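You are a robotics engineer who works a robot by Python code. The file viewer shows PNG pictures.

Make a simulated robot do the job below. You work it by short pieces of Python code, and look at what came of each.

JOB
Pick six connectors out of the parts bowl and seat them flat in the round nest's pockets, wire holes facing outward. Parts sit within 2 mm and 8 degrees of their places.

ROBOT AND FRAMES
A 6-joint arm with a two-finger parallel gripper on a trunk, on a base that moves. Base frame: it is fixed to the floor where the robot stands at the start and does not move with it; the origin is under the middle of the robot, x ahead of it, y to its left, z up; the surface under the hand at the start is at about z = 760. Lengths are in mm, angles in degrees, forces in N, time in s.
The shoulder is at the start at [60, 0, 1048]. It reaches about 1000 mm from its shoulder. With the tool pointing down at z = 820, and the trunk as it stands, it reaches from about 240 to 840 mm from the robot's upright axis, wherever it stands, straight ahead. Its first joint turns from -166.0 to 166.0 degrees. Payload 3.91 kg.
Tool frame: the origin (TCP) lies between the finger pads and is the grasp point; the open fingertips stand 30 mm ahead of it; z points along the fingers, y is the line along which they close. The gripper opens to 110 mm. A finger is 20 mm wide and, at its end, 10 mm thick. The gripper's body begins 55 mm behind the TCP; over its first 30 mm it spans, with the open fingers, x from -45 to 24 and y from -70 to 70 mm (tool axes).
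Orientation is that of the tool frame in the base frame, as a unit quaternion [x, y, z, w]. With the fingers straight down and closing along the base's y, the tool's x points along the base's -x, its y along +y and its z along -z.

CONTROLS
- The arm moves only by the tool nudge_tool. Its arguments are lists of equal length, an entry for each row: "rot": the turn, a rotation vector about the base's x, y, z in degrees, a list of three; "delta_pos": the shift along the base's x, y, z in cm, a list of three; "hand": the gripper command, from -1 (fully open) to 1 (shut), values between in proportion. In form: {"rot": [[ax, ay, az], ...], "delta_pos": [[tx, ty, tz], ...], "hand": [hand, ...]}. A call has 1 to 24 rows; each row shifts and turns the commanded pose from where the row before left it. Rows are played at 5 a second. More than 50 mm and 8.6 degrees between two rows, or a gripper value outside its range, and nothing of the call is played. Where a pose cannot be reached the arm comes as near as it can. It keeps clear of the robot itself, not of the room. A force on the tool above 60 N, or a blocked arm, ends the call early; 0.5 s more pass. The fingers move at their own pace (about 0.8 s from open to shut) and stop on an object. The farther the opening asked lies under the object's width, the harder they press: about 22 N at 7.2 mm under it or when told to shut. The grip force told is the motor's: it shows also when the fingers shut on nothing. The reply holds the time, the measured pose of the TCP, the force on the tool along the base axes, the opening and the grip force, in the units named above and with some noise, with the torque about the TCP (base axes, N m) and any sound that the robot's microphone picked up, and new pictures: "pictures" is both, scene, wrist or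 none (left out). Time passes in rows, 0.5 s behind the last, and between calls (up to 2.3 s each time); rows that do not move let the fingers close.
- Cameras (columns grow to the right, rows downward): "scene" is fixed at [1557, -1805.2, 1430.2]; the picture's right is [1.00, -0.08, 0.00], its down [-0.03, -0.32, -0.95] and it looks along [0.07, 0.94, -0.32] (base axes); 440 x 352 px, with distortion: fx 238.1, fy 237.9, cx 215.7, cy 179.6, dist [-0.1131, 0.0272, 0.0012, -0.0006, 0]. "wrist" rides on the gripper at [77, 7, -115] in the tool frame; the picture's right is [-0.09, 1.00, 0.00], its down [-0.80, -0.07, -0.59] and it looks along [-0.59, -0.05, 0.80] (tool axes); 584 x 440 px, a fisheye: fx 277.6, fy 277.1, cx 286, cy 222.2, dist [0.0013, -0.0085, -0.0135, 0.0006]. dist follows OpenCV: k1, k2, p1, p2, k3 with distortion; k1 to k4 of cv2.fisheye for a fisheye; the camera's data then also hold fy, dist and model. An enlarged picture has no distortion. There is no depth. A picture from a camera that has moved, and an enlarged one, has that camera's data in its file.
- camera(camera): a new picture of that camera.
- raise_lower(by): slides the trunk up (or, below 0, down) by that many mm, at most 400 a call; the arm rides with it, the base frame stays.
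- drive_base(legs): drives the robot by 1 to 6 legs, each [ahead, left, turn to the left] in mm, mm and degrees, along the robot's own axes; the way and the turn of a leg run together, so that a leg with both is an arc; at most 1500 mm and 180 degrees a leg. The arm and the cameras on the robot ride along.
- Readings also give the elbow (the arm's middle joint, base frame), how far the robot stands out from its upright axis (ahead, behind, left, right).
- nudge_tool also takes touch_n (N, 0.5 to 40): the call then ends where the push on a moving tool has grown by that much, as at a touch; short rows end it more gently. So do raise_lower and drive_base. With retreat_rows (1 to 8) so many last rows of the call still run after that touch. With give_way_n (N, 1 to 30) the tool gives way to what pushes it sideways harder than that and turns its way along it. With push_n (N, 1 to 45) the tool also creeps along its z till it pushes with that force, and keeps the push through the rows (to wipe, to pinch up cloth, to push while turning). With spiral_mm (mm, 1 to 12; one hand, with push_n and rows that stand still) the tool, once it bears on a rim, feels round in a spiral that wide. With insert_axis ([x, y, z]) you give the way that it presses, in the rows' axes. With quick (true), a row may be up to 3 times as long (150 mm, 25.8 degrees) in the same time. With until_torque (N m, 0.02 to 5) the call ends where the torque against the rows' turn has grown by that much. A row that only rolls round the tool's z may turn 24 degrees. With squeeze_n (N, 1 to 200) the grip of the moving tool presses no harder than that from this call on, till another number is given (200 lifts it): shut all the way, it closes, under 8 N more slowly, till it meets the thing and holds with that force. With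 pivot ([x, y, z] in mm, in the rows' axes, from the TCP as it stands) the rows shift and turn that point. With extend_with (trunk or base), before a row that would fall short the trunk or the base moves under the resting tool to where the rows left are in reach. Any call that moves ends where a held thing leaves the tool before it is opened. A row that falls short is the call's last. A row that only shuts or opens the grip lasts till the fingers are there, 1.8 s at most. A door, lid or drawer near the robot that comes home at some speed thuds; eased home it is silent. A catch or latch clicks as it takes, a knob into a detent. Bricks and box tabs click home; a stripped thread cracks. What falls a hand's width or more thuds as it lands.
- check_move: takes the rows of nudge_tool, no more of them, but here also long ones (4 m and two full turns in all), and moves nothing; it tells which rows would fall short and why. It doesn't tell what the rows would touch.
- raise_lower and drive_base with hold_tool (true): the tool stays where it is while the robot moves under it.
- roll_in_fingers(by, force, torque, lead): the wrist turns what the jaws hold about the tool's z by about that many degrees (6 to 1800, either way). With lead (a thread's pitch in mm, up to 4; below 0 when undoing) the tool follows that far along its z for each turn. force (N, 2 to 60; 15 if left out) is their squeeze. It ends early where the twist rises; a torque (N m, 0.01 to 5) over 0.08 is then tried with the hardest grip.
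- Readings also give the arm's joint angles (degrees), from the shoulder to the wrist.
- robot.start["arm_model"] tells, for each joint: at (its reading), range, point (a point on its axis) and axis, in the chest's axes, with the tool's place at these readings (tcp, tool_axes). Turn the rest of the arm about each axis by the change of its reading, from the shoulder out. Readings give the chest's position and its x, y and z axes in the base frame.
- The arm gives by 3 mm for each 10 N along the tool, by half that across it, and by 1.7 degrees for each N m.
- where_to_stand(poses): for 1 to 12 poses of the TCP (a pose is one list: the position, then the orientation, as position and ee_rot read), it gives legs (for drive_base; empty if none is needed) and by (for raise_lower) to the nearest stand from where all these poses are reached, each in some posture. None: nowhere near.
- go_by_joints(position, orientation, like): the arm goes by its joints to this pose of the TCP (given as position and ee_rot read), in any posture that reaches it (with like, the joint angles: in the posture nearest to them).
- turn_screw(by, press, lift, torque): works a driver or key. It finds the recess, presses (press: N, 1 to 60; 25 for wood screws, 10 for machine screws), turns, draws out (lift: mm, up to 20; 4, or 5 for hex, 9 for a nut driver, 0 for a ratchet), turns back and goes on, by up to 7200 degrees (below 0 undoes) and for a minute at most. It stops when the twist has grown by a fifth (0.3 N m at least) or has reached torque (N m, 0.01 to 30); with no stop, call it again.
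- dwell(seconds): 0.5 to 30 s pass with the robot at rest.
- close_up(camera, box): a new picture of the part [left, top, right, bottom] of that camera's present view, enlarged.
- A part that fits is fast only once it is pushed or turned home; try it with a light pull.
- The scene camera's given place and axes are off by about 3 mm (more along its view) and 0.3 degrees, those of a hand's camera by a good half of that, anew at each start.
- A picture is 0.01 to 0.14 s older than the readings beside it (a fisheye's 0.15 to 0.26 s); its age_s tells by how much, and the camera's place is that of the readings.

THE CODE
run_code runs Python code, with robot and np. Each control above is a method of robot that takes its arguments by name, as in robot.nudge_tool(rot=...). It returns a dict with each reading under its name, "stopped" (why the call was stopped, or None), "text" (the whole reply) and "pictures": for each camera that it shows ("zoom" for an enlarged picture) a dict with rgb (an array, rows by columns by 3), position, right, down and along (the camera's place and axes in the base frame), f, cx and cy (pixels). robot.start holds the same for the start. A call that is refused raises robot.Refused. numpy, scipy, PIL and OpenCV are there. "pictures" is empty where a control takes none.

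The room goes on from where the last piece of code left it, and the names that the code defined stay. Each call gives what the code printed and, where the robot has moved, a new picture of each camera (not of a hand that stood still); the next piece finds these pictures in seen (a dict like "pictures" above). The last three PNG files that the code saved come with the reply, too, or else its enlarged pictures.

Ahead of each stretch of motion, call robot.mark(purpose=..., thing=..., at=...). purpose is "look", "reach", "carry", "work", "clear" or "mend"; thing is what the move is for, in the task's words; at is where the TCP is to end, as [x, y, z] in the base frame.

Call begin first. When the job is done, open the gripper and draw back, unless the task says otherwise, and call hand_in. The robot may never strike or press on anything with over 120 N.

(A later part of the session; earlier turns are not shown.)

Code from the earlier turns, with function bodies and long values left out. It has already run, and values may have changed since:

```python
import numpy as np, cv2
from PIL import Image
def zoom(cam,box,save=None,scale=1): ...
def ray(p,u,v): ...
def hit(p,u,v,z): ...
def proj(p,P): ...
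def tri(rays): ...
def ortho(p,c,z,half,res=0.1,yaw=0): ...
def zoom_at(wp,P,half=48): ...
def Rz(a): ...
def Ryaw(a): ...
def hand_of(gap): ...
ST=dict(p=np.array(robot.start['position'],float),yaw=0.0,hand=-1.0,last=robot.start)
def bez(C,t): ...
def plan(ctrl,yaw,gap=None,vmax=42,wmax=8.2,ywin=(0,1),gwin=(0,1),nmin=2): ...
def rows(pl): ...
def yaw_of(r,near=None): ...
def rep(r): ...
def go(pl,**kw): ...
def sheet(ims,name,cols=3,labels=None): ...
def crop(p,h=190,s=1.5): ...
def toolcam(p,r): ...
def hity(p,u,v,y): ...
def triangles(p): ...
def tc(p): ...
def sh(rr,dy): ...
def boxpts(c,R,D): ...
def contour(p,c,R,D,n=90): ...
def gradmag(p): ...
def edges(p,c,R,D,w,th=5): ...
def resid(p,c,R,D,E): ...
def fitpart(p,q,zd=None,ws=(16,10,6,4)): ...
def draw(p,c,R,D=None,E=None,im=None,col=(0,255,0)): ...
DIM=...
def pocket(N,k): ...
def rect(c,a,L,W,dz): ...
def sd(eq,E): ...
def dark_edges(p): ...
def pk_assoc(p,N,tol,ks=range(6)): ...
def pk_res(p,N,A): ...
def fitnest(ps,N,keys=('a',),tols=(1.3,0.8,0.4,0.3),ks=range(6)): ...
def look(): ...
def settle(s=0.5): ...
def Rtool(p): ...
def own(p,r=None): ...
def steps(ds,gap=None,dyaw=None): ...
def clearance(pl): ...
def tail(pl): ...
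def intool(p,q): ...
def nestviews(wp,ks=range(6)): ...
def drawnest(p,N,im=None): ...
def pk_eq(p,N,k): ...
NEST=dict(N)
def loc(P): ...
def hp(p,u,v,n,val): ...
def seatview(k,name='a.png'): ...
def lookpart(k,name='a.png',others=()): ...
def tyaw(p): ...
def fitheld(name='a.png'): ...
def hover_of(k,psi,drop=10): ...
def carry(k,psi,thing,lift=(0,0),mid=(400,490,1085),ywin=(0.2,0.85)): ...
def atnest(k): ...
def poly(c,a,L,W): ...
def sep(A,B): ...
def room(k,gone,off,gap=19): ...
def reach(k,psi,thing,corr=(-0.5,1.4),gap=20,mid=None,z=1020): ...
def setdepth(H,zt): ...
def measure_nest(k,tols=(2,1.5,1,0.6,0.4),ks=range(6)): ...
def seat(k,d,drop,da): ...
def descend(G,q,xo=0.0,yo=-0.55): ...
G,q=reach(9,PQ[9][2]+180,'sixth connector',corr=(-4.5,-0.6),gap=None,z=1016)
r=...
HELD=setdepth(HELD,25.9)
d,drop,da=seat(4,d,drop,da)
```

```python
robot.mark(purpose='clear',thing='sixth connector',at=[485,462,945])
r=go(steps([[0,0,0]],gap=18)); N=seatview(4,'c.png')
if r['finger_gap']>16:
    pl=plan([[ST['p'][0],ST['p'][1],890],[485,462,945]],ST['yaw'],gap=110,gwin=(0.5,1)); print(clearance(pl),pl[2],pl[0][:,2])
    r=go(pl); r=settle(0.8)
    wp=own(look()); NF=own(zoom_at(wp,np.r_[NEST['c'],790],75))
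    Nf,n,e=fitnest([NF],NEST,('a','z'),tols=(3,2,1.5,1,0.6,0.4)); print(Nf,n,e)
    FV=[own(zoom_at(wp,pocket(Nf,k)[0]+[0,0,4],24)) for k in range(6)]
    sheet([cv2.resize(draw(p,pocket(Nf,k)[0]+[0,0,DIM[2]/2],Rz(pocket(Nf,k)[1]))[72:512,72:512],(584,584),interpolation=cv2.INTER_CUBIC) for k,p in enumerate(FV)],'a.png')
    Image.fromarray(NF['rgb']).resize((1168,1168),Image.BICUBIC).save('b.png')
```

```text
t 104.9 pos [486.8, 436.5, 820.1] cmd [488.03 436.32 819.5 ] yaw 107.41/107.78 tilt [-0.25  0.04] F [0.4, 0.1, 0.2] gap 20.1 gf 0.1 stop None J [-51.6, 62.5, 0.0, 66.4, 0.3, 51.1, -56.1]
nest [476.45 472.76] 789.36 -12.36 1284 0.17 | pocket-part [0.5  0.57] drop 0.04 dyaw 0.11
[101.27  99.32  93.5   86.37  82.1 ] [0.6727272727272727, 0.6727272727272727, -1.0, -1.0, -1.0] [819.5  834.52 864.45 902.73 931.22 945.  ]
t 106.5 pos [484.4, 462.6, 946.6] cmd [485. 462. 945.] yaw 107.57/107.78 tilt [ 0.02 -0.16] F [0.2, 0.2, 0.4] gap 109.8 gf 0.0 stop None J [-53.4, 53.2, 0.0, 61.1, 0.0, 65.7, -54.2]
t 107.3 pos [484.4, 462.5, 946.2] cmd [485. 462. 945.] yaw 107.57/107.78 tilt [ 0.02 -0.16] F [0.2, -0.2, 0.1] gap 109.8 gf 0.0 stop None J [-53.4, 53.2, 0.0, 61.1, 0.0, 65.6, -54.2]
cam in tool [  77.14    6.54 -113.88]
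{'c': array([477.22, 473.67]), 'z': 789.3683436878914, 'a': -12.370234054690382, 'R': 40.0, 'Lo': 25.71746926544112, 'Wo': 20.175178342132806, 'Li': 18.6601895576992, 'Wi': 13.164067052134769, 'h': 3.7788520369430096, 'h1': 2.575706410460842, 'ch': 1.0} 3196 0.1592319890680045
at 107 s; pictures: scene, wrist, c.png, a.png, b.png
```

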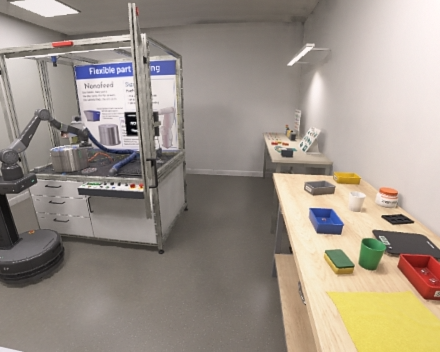

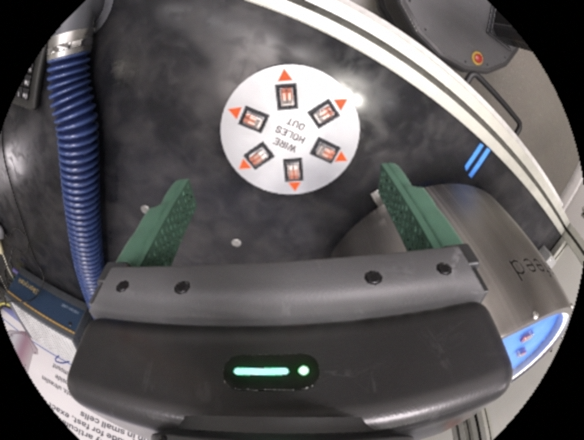

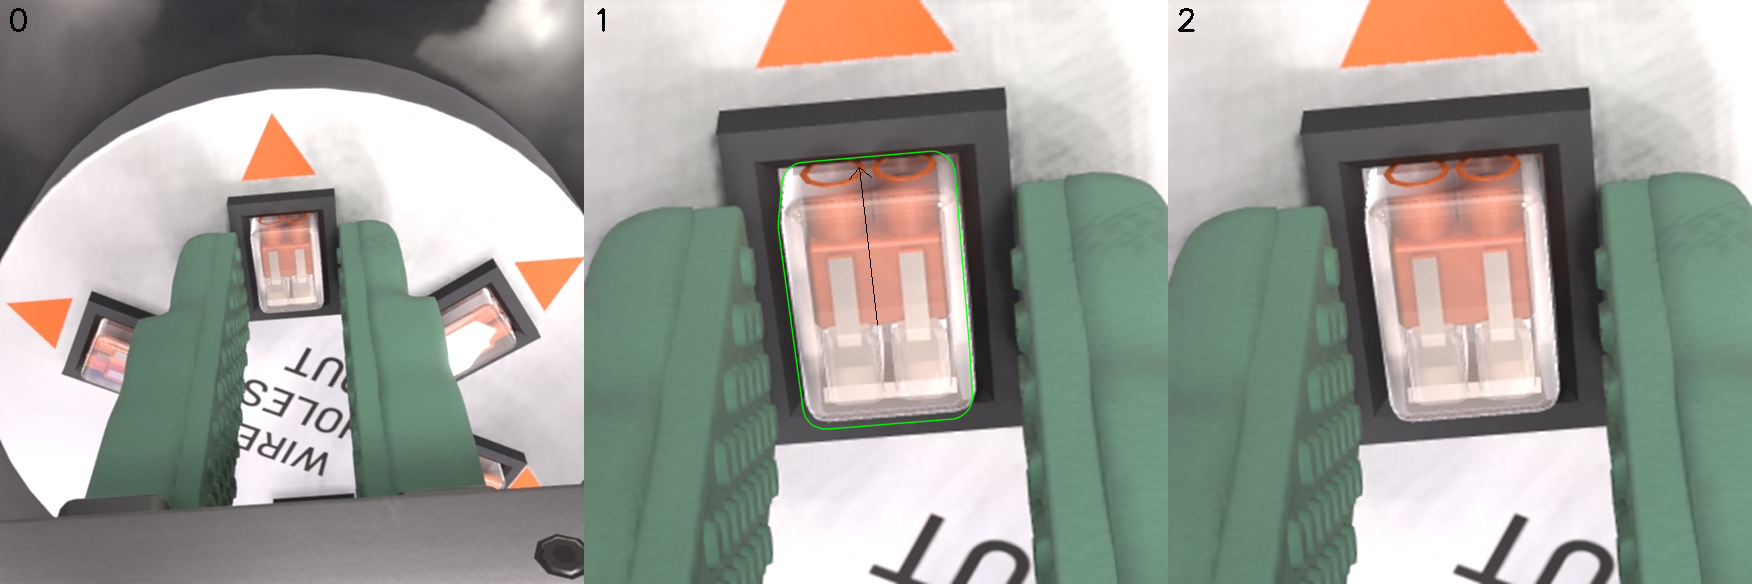

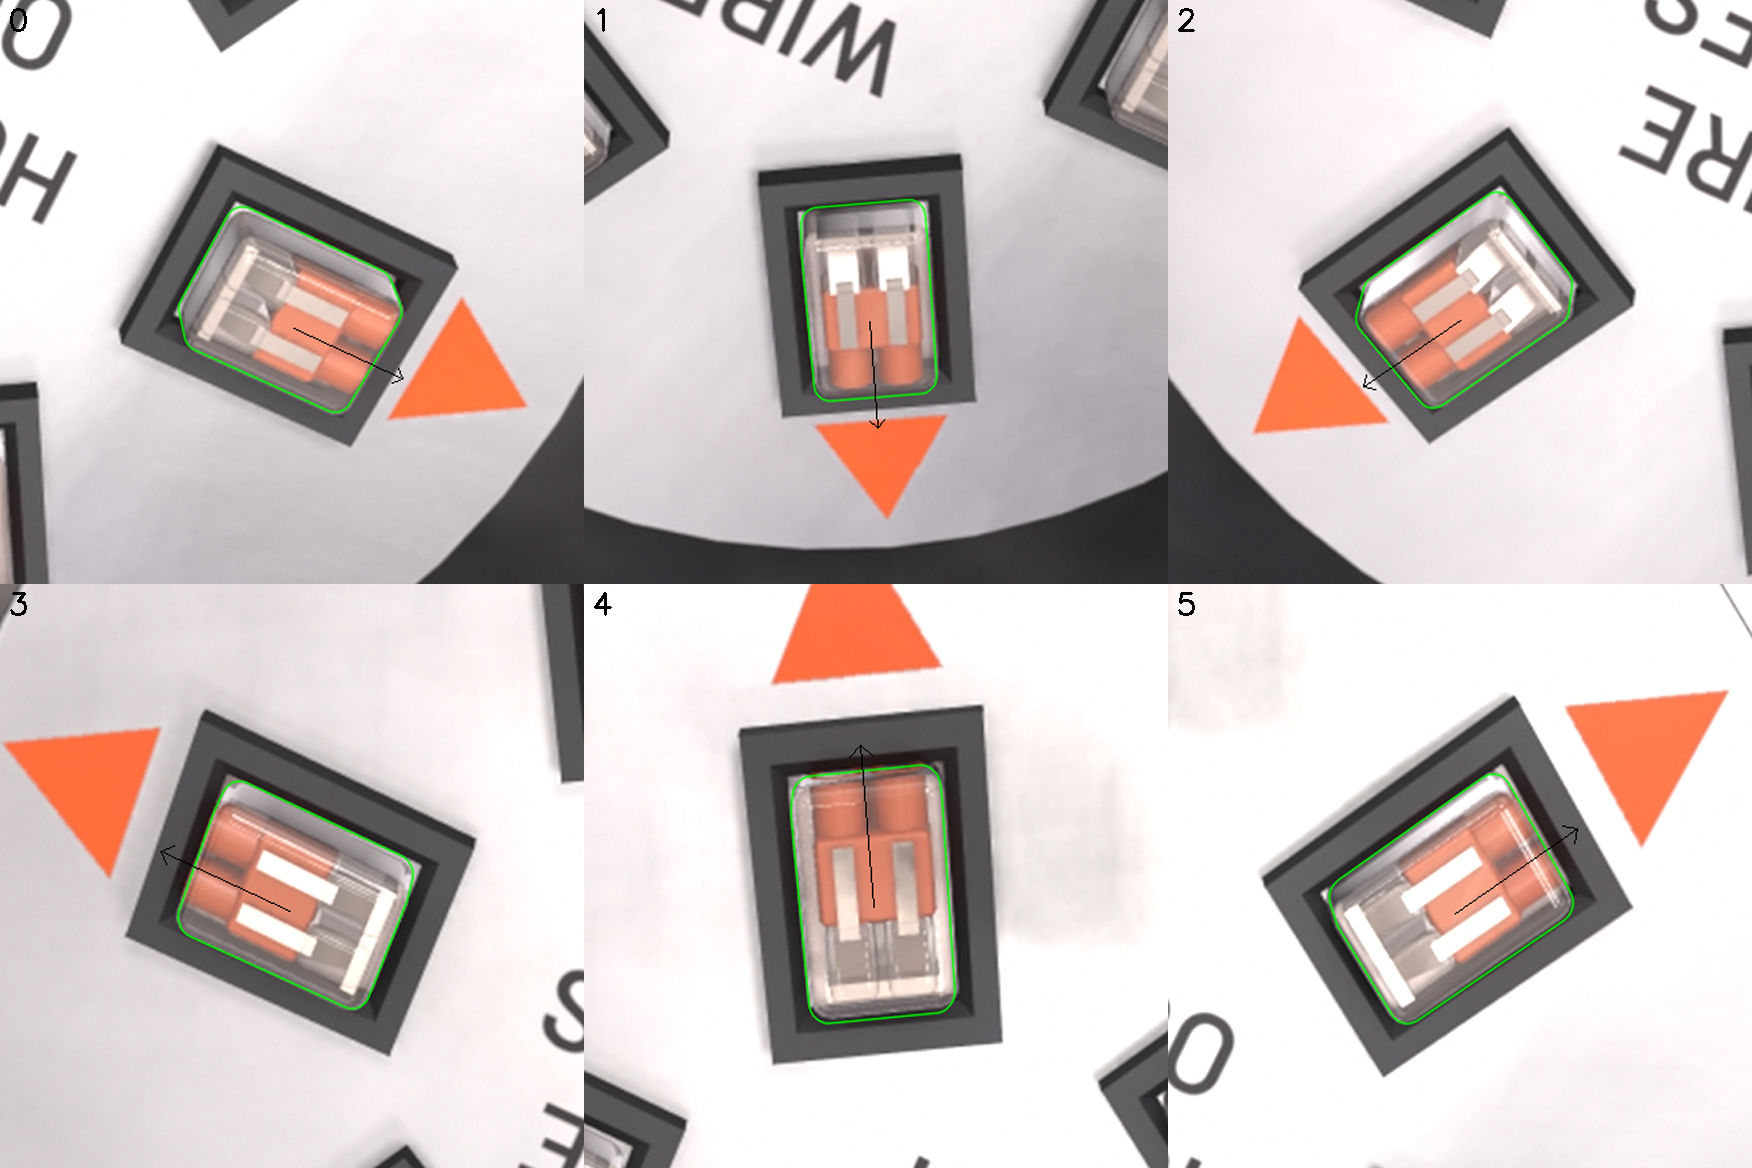

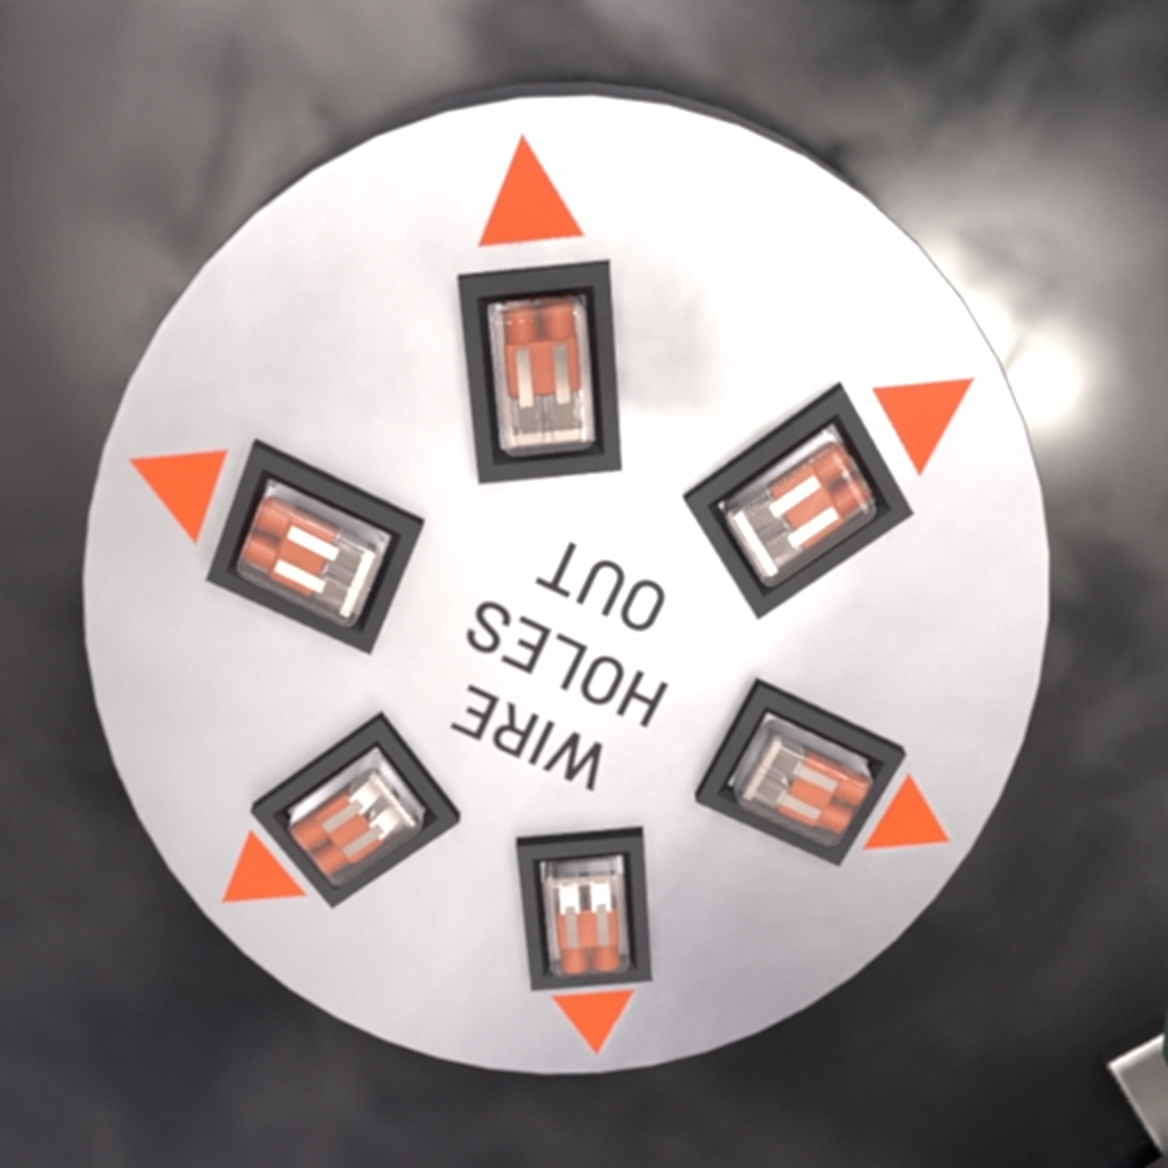

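```python
sc=robot.camera(camera='scene')['pictures']['scene']
u,v=proj(sc,[480,476,792])[0]
zoom('scene',[int(u-12),int(v-10),int(u+12),int(v+10)],'a.png',3)
zoom('scene',[45,135,125,199],'b.png',2.5)
sheet([ortho(p,pocket(Nf,k)[0],Nf['z']+7.5,14,0.05,pocket(Nf,k)[1]) for k,p in enumerate(FV)],'c.png')
```

```text
at 107 s; pictures: a.png, b.png, c.png
```

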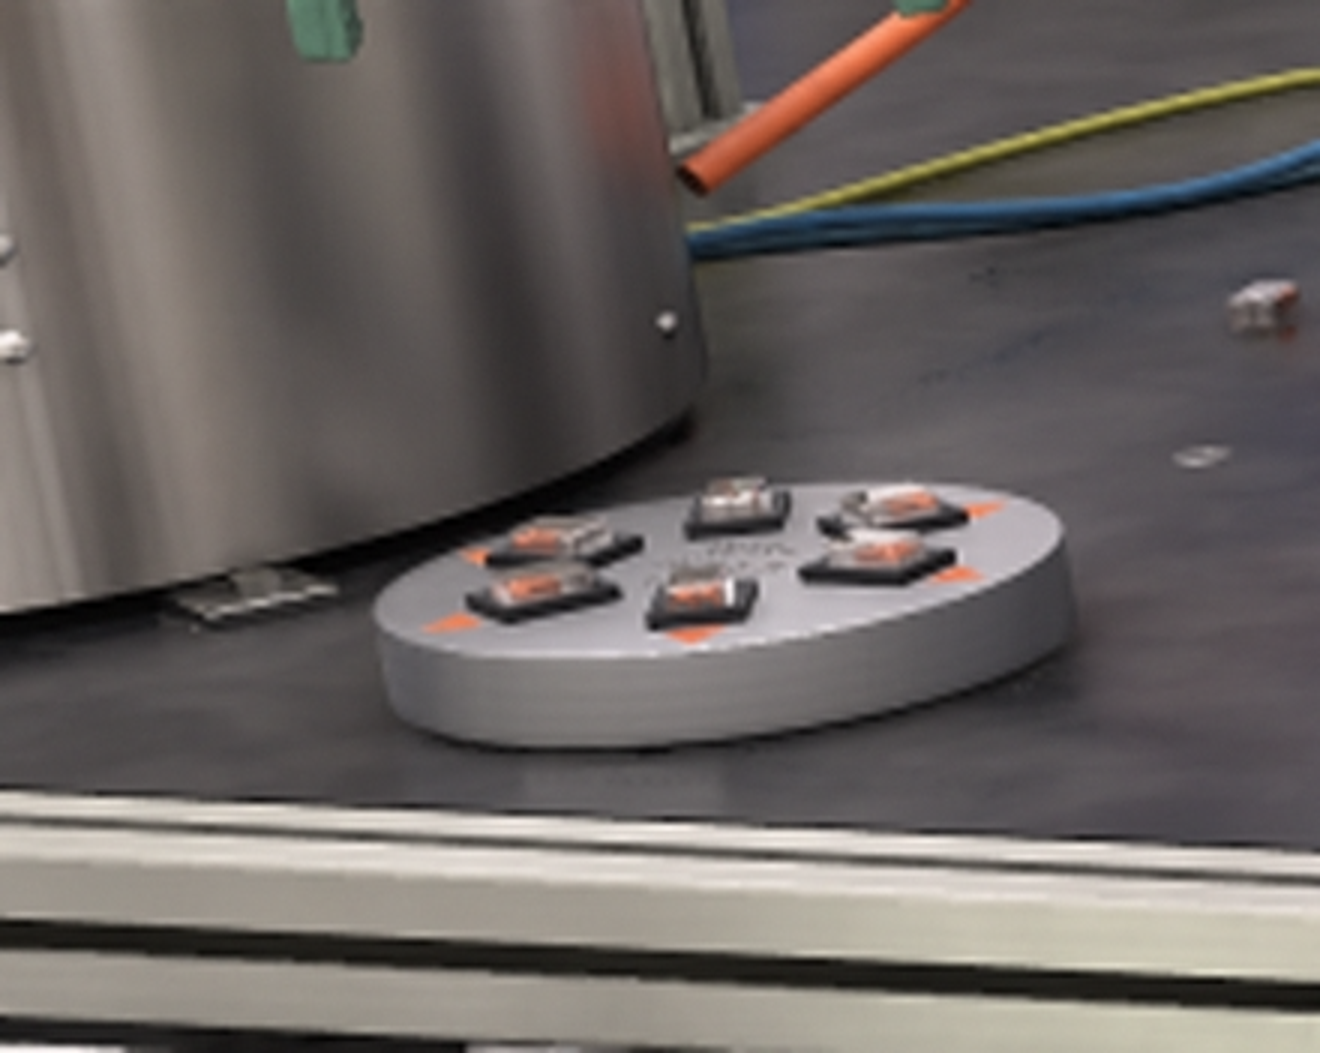

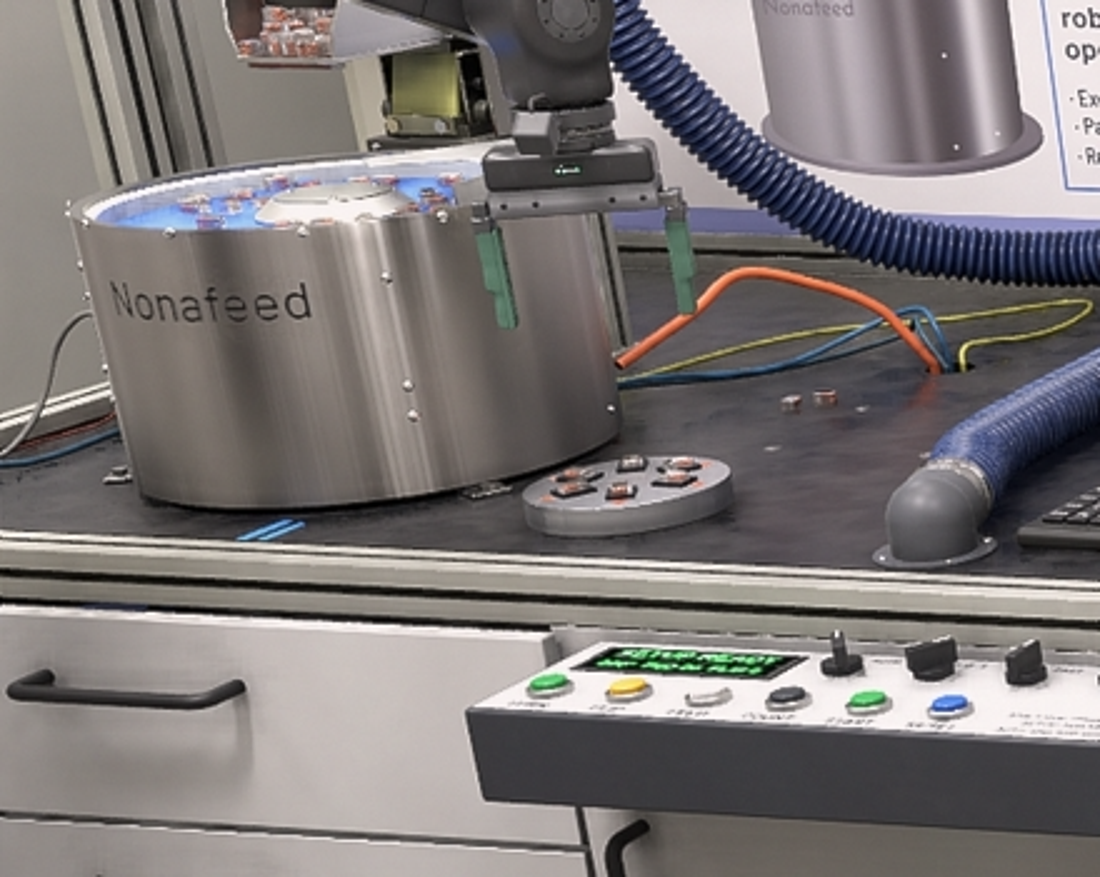

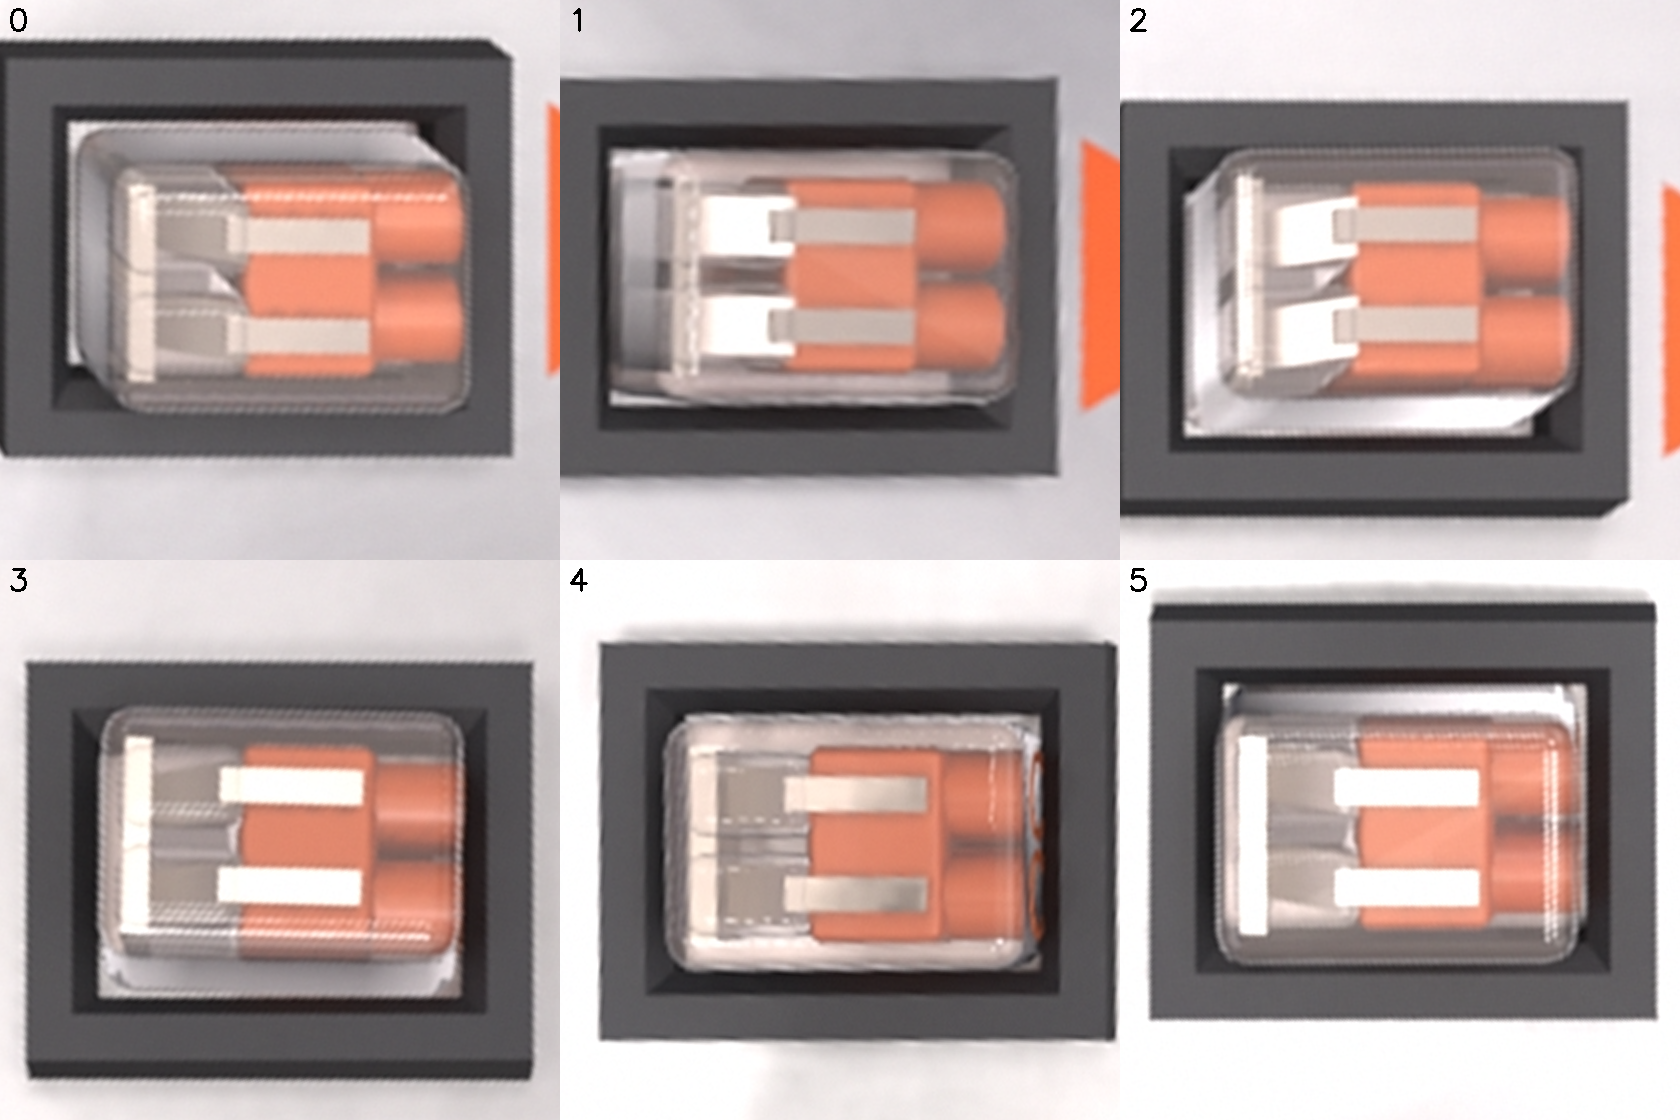

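Request:
hand_in()

```text
Handed in.
```

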